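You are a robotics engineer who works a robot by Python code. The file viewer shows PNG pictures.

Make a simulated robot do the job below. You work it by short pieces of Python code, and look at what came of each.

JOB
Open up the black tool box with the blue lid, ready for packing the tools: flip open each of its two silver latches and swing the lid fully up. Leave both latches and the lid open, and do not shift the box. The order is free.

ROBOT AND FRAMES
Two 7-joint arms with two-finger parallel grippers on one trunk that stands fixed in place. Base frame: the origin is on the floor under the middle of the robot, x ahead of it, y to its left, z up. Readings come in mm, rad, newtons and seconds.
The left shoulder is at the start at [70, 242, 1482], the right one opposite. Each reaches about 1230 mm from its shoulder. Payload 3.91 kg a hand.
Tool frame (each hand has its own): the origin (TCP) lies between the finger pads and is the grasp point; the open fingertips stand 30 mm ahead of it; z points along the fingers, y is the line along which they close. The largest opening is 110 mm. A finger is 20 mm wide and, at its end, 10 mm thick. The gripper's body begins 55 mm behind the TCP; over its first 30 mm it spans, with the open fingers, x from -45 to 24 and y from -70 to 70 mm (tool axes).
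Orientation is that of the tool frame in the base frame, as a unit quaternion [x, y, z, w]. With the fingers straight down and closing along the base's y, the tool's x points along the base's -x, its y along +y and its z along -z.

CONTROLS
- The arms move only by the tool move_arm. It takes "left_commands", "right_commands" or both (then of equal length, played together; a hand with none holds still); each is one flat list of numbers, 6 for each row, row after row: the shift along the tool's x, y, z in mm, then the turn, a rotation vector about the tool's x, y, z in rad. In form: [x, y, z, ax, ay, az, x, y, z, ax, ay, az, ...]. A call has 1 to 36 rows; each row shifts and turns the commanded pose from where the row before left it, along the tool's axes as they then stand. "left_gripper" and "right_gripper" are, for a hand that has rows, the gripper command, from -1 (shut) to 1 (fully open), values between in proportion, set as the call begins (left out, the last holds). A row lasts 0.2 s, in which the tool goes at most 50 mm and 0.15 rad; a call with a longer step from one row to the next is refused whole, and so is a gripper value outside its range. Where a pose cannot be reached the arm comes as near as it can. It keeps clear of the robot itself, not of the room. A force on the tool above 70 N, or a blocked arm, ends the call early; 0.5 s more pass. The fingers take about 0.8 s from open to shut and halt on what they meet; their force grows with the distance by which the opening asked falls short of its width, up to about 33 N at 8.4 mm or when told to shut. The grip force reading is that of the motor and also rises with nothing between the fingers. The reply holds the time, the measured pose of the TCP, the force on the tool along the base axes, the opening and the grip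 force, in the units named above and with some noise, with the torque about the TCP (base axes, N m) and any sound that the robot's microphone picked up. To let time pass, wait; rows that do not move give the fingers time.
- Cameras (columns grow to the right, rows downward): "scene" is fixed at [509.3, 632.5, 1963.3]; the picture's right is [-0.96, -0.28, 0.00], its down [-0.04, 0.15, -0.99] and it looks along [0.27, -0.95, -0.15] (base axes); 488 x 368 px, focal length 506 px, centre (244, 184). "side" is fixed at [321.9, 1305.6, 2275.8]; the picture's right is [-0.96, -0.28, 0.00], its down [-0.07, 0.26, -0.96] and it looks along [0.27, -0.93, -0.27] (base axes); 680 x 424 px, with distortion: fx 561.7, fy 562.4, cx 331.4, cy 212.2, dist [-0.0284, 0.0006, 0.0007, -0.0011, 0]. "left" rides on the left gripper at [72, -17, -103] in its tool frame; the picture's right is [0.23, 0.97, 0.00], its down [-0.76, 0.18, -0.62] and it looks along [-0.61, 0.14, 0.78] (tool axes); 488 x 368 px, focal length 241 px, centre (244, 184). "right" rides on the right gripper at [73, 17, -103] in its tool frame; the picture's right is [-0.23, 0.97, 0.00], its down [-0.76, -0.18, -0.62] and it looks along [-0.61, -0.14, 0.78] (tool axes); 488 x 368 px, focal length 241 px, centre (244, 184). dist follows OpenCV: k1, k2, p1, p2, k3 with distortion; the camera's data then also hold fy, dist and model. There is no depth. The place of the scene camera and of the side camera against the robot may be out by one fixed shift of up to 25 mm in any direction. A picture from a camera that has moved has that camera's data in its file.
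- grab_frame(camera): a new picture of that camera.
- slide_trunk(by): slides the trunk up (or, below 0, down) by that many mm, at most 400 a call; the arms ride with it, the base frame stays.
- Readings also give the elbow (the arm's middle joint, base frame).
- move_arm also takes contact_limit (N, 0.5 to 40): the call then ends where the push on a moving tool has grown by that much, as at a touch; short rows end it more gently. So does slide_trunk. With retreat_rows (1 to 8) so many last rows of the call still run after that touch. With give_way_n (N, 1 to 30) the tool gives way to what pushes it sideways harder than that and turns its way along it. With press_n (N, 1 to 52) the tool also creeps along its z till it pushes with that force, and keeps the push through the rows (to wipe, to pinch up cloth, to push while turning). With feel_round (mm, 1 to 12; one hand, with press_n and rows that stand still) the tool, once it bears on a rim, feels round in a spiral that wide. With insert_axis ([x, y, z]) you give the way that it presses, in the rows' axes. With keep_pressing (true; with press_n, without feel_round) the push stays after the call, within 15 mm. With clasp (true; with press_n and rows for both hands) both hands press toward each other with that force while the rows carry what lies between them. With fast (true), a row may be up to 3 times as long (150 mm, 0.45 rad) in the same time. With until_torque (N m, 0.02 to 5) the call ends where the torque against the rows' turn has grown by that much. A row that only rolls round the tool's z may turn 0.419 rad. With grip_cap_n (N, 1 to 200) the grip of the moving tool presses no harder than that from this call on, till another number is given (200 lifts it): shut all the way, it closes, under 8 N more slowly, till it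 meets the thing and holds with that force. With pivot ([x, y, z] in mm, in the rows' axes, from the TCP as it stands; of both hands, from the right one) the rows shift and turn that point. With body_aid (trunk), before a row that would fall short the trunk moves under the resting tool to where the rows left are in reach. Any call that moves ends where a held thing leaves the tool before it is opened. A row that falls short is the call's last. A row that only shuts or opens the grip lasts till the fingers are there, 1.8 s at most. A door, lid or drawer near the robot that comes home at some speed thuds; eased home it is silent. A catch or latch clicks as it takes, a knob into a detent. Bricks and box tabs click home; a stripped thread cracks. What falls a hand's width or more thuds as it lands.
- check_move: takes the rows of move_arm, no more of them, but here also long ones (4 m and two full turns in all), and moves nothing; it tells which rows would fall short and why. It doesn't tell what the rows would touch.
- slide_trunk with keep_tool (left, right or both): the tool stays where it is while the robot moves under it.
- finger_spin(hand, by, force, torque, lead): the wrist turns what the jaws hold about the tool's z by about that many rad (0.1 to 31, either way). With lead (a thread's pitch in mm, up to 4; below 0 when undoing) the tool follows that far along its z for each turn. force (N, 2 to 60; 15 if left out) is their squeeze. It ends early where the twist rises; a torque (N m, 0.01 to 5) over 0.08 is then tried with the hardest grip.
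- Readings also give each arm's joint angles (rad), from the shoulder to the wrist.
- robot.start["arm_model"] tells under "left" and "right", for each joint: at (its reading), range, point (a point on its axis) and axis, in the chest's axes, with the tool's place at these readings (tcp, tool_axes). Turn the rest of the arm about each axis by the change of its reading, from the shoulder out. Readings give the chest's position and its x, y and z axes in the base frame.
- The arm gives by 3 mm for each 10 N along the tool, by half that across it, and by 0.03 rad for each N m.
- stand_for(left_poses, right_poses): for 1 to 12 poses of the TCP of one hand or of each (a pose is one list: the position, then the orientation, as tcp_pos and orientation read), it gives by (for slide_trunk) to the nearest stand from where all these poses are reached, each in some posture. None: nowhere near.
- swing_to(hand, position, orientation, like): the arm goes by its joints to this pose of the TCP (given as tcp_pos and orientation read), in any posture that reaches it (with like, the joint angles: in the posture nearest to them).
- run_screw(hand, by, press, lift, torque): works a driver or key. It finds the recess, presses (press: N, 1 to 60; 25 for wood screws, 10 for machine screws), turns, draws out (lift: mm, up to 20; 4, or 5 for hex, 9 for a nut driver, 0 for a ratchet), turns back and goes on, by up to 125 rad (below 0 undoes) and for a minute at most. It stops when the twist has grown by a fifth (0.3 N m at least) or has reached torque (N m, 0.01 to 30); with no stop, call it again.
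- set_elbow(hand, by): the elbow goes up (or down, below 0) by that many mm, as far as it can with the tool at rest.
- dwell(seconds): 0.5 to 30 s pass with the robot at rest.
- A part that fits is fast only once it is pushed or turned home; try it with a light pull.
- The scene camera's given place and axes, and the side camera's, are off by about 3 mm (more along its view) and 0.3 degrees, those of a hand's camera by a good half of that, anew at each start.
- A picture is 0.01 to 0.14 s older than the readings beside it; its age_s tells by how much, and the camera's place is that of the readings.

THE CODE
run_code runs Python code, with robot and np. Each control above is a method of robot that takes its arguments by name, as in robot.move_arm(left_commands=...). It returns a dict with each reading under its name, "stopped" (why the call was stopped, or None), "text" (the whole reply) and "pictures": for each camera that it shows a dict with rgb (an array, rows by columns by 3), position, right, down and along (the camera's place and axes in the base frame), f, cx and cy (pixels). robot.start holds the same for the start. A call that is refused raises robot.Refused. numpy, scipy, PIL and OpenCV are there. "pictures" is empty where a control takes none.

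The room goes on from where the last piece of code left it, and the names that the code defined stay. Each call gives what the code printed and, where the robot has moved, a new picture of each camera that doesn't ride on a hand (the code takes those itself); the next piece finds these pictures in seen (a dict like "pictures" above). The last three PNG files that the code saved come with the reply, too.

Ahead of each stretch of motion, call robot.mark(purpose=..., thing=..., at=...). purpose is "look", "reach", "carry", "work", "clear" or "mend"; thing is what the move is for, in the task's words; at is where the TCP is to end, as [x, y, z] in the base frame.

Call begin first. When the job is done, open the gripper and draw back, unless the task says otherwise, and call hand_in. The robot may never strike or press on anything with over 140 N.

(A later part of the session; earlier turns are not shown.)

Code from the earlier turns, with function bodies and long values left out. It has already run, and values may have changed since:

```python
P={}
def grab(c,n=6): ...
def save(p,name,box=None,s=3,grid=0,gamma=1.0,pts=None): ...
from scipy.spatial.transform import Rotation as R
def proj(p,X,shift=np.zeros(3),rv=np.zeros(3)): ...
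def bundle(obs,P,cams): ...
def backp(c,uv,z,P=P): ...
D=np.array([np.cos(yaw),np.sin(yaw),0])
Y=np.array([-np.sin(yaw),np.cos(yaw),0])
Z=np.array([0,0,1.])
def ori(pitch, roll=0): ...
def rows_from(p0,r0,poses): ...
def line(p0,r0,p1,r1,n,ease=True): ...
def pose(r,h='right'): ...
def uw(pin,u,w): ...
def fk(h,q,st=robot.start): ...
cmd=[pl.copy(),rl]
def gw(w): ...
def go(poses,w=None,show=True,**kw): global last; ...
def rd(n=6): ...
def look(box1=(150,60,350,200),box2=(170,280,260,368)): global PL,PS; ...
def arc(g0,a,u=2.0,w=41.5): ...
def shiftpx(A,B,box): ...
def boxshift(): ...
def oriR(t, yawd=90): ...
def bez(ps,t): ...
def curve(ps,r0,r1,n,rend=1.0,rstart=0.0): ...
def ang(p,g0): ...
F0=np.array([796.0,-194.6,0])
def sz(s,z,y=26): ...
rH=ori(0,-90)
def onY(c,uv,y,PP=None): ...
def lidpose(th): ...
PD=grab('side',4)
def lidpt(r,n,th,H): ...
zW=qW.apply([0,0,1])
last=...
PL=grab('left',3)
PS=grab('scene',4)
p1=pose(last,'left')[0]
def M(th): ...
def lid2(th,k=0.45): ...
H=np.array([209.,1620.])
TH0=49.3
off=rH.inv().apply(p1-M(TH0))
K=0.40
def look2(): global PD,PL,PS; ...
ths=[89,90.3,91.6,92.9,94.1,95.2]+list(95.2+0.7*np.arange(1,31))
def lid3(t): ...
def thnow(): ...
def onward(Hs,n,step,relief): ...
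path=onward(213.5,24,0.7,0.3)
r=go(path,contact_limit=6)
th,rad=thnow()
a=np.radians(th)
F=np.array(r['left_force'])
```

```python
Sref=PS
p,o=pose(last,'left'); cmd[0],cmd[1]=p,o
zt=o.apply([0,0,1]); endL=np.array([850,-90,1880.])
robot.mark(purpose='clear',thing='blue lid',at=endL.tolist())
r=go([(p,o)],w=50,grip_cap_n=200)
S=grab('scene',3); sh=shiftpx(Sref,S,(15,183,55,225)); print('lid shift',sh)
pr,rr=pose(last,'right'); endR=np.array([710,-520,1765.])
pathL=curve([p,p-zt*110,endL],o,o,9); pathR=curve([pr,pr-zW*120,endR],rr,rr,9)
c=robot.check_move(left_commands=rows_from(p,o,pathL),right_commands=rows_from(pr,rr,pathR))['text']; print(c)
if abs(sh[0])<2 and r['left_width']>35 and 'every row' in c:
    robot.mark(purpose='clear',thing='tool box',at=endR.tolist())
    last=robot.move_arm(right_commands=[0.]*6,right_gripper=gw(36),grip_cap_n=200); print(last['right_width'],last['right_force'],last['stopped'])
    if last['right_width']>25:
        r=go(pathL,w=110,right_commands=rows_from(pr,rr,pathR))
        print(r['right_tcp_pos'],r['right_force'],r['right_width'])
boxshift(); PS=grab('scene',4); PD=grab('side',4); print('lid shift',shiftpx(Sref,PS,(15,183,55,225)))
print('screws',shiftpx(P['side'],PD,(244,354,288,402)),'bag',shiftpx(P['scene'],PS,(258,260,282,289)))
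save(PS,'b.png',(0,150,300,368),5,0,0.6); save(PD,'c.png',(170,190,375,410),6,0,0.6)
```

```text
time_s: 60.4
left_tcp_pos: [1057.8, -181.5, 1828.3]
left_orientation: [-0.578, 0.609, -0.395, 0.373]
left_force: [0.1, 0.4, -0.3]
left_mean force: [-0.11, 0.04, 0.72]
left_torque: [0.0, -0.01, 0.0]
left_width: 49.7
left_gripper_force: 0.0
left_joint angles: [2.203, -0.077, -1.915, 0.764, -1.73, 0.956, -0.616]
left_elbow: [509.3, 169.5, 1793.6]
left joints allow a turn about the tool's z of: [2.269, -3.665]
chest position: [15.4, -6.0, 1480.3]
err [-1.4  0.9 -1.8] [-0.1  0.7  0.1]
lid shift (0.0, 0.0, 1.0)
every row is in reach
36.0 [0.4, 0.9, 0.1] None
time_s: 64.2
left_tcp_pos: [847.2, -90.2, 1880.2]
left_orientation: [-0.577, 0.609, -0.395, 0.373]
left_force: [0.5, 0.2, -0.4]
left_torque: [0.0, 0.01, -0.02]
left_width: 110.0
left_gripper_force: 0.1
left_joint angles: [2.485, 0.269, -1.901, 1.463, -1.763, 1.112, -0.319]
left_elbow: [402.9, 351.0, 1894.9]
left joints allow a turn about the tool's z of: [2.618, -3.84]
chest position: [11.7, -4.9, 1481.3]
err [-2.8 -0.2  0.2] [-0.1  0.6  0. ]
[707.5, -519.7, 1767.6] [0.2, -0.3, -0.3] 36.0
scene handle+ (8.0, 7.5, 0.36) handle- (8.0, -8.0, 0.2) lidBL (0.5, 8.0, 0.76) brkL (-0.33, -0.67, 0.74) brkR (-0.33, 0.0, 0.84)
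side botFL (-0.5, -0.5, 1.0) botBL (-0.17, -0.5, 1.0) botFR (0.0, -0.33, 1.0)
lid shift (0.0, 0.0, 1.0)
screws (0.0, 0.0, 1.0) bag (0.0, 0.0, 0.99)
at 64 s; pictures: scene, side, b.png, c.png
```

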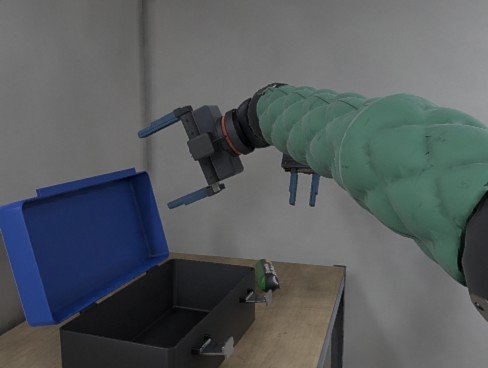

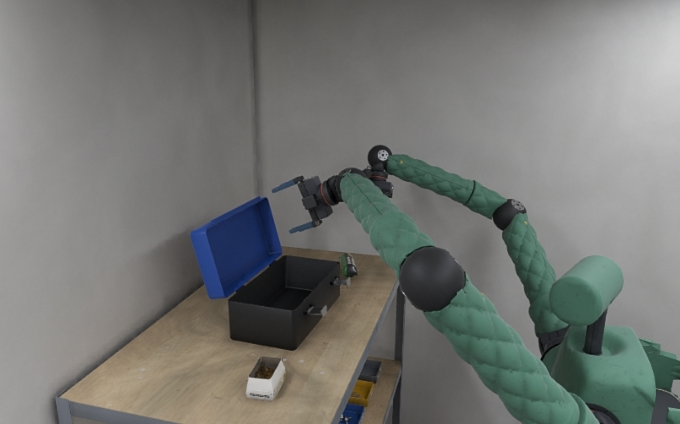

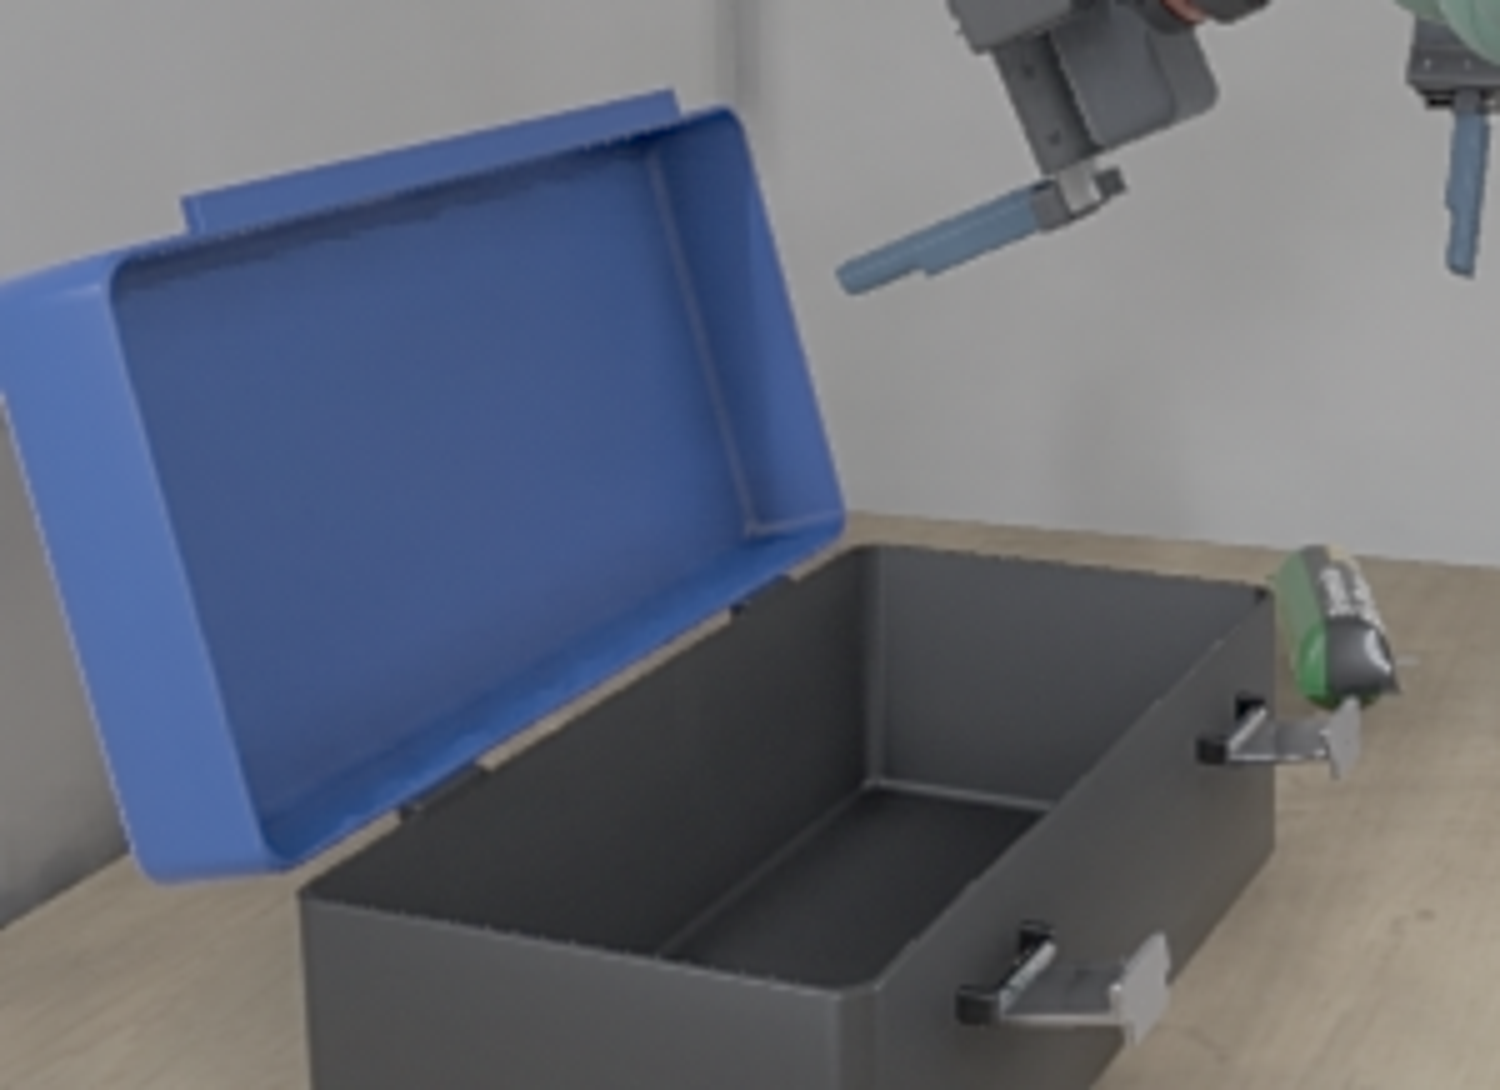

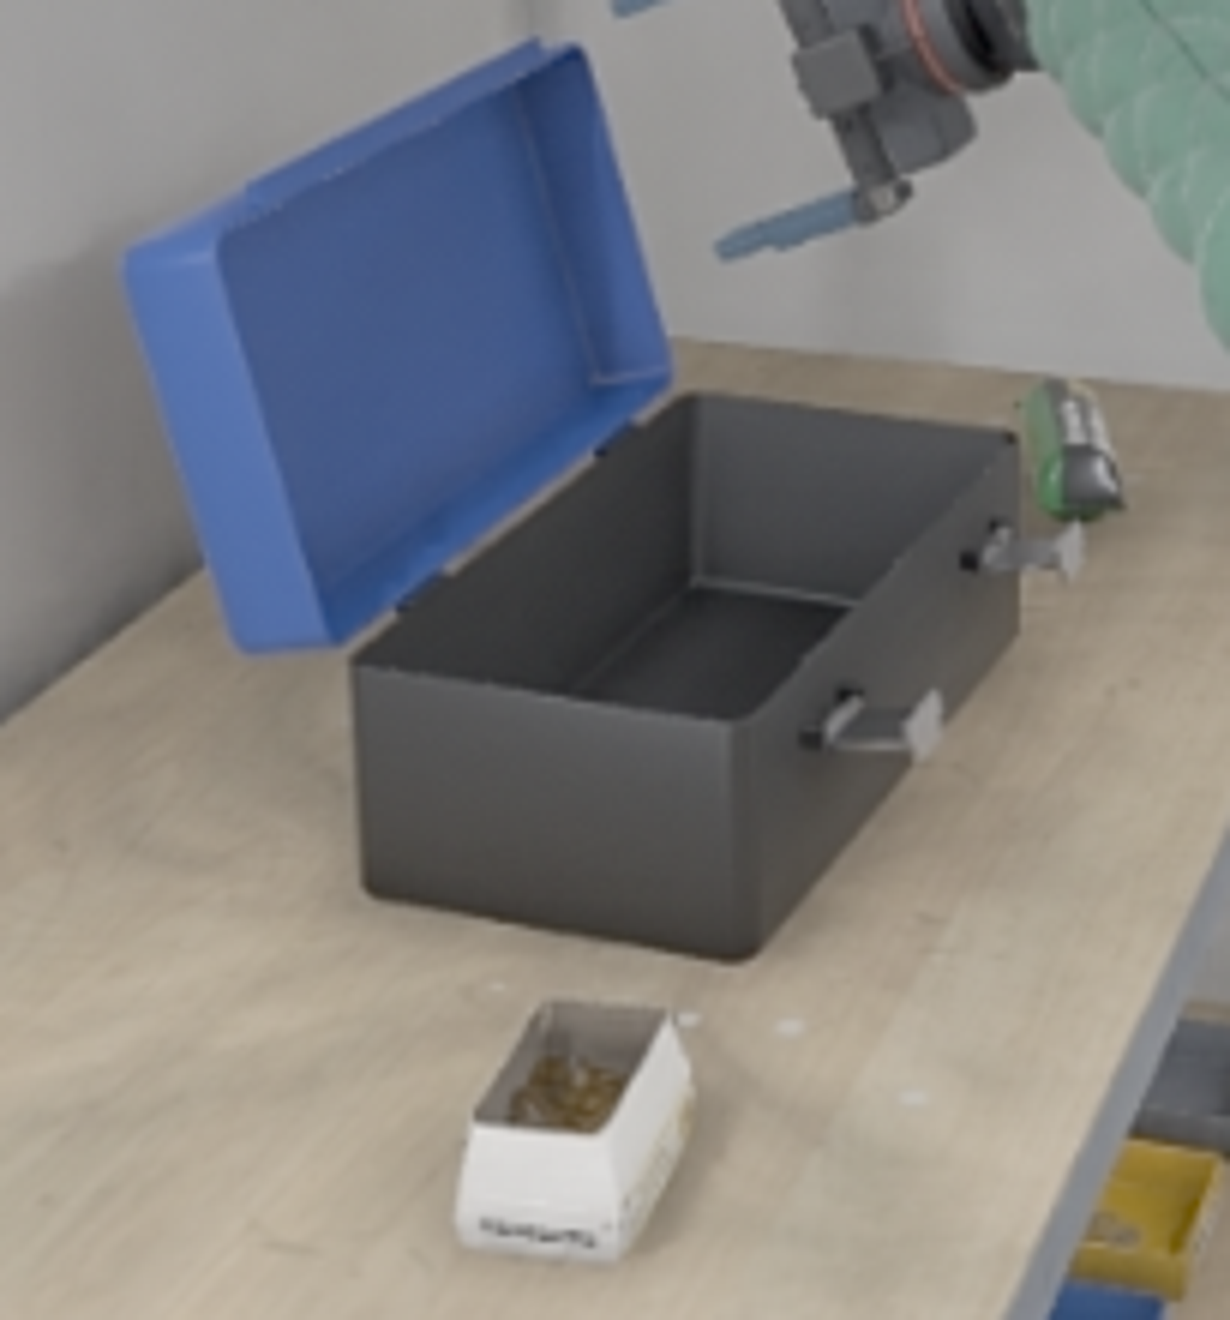

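Request:
hand_in()

```text
Handed in.
```

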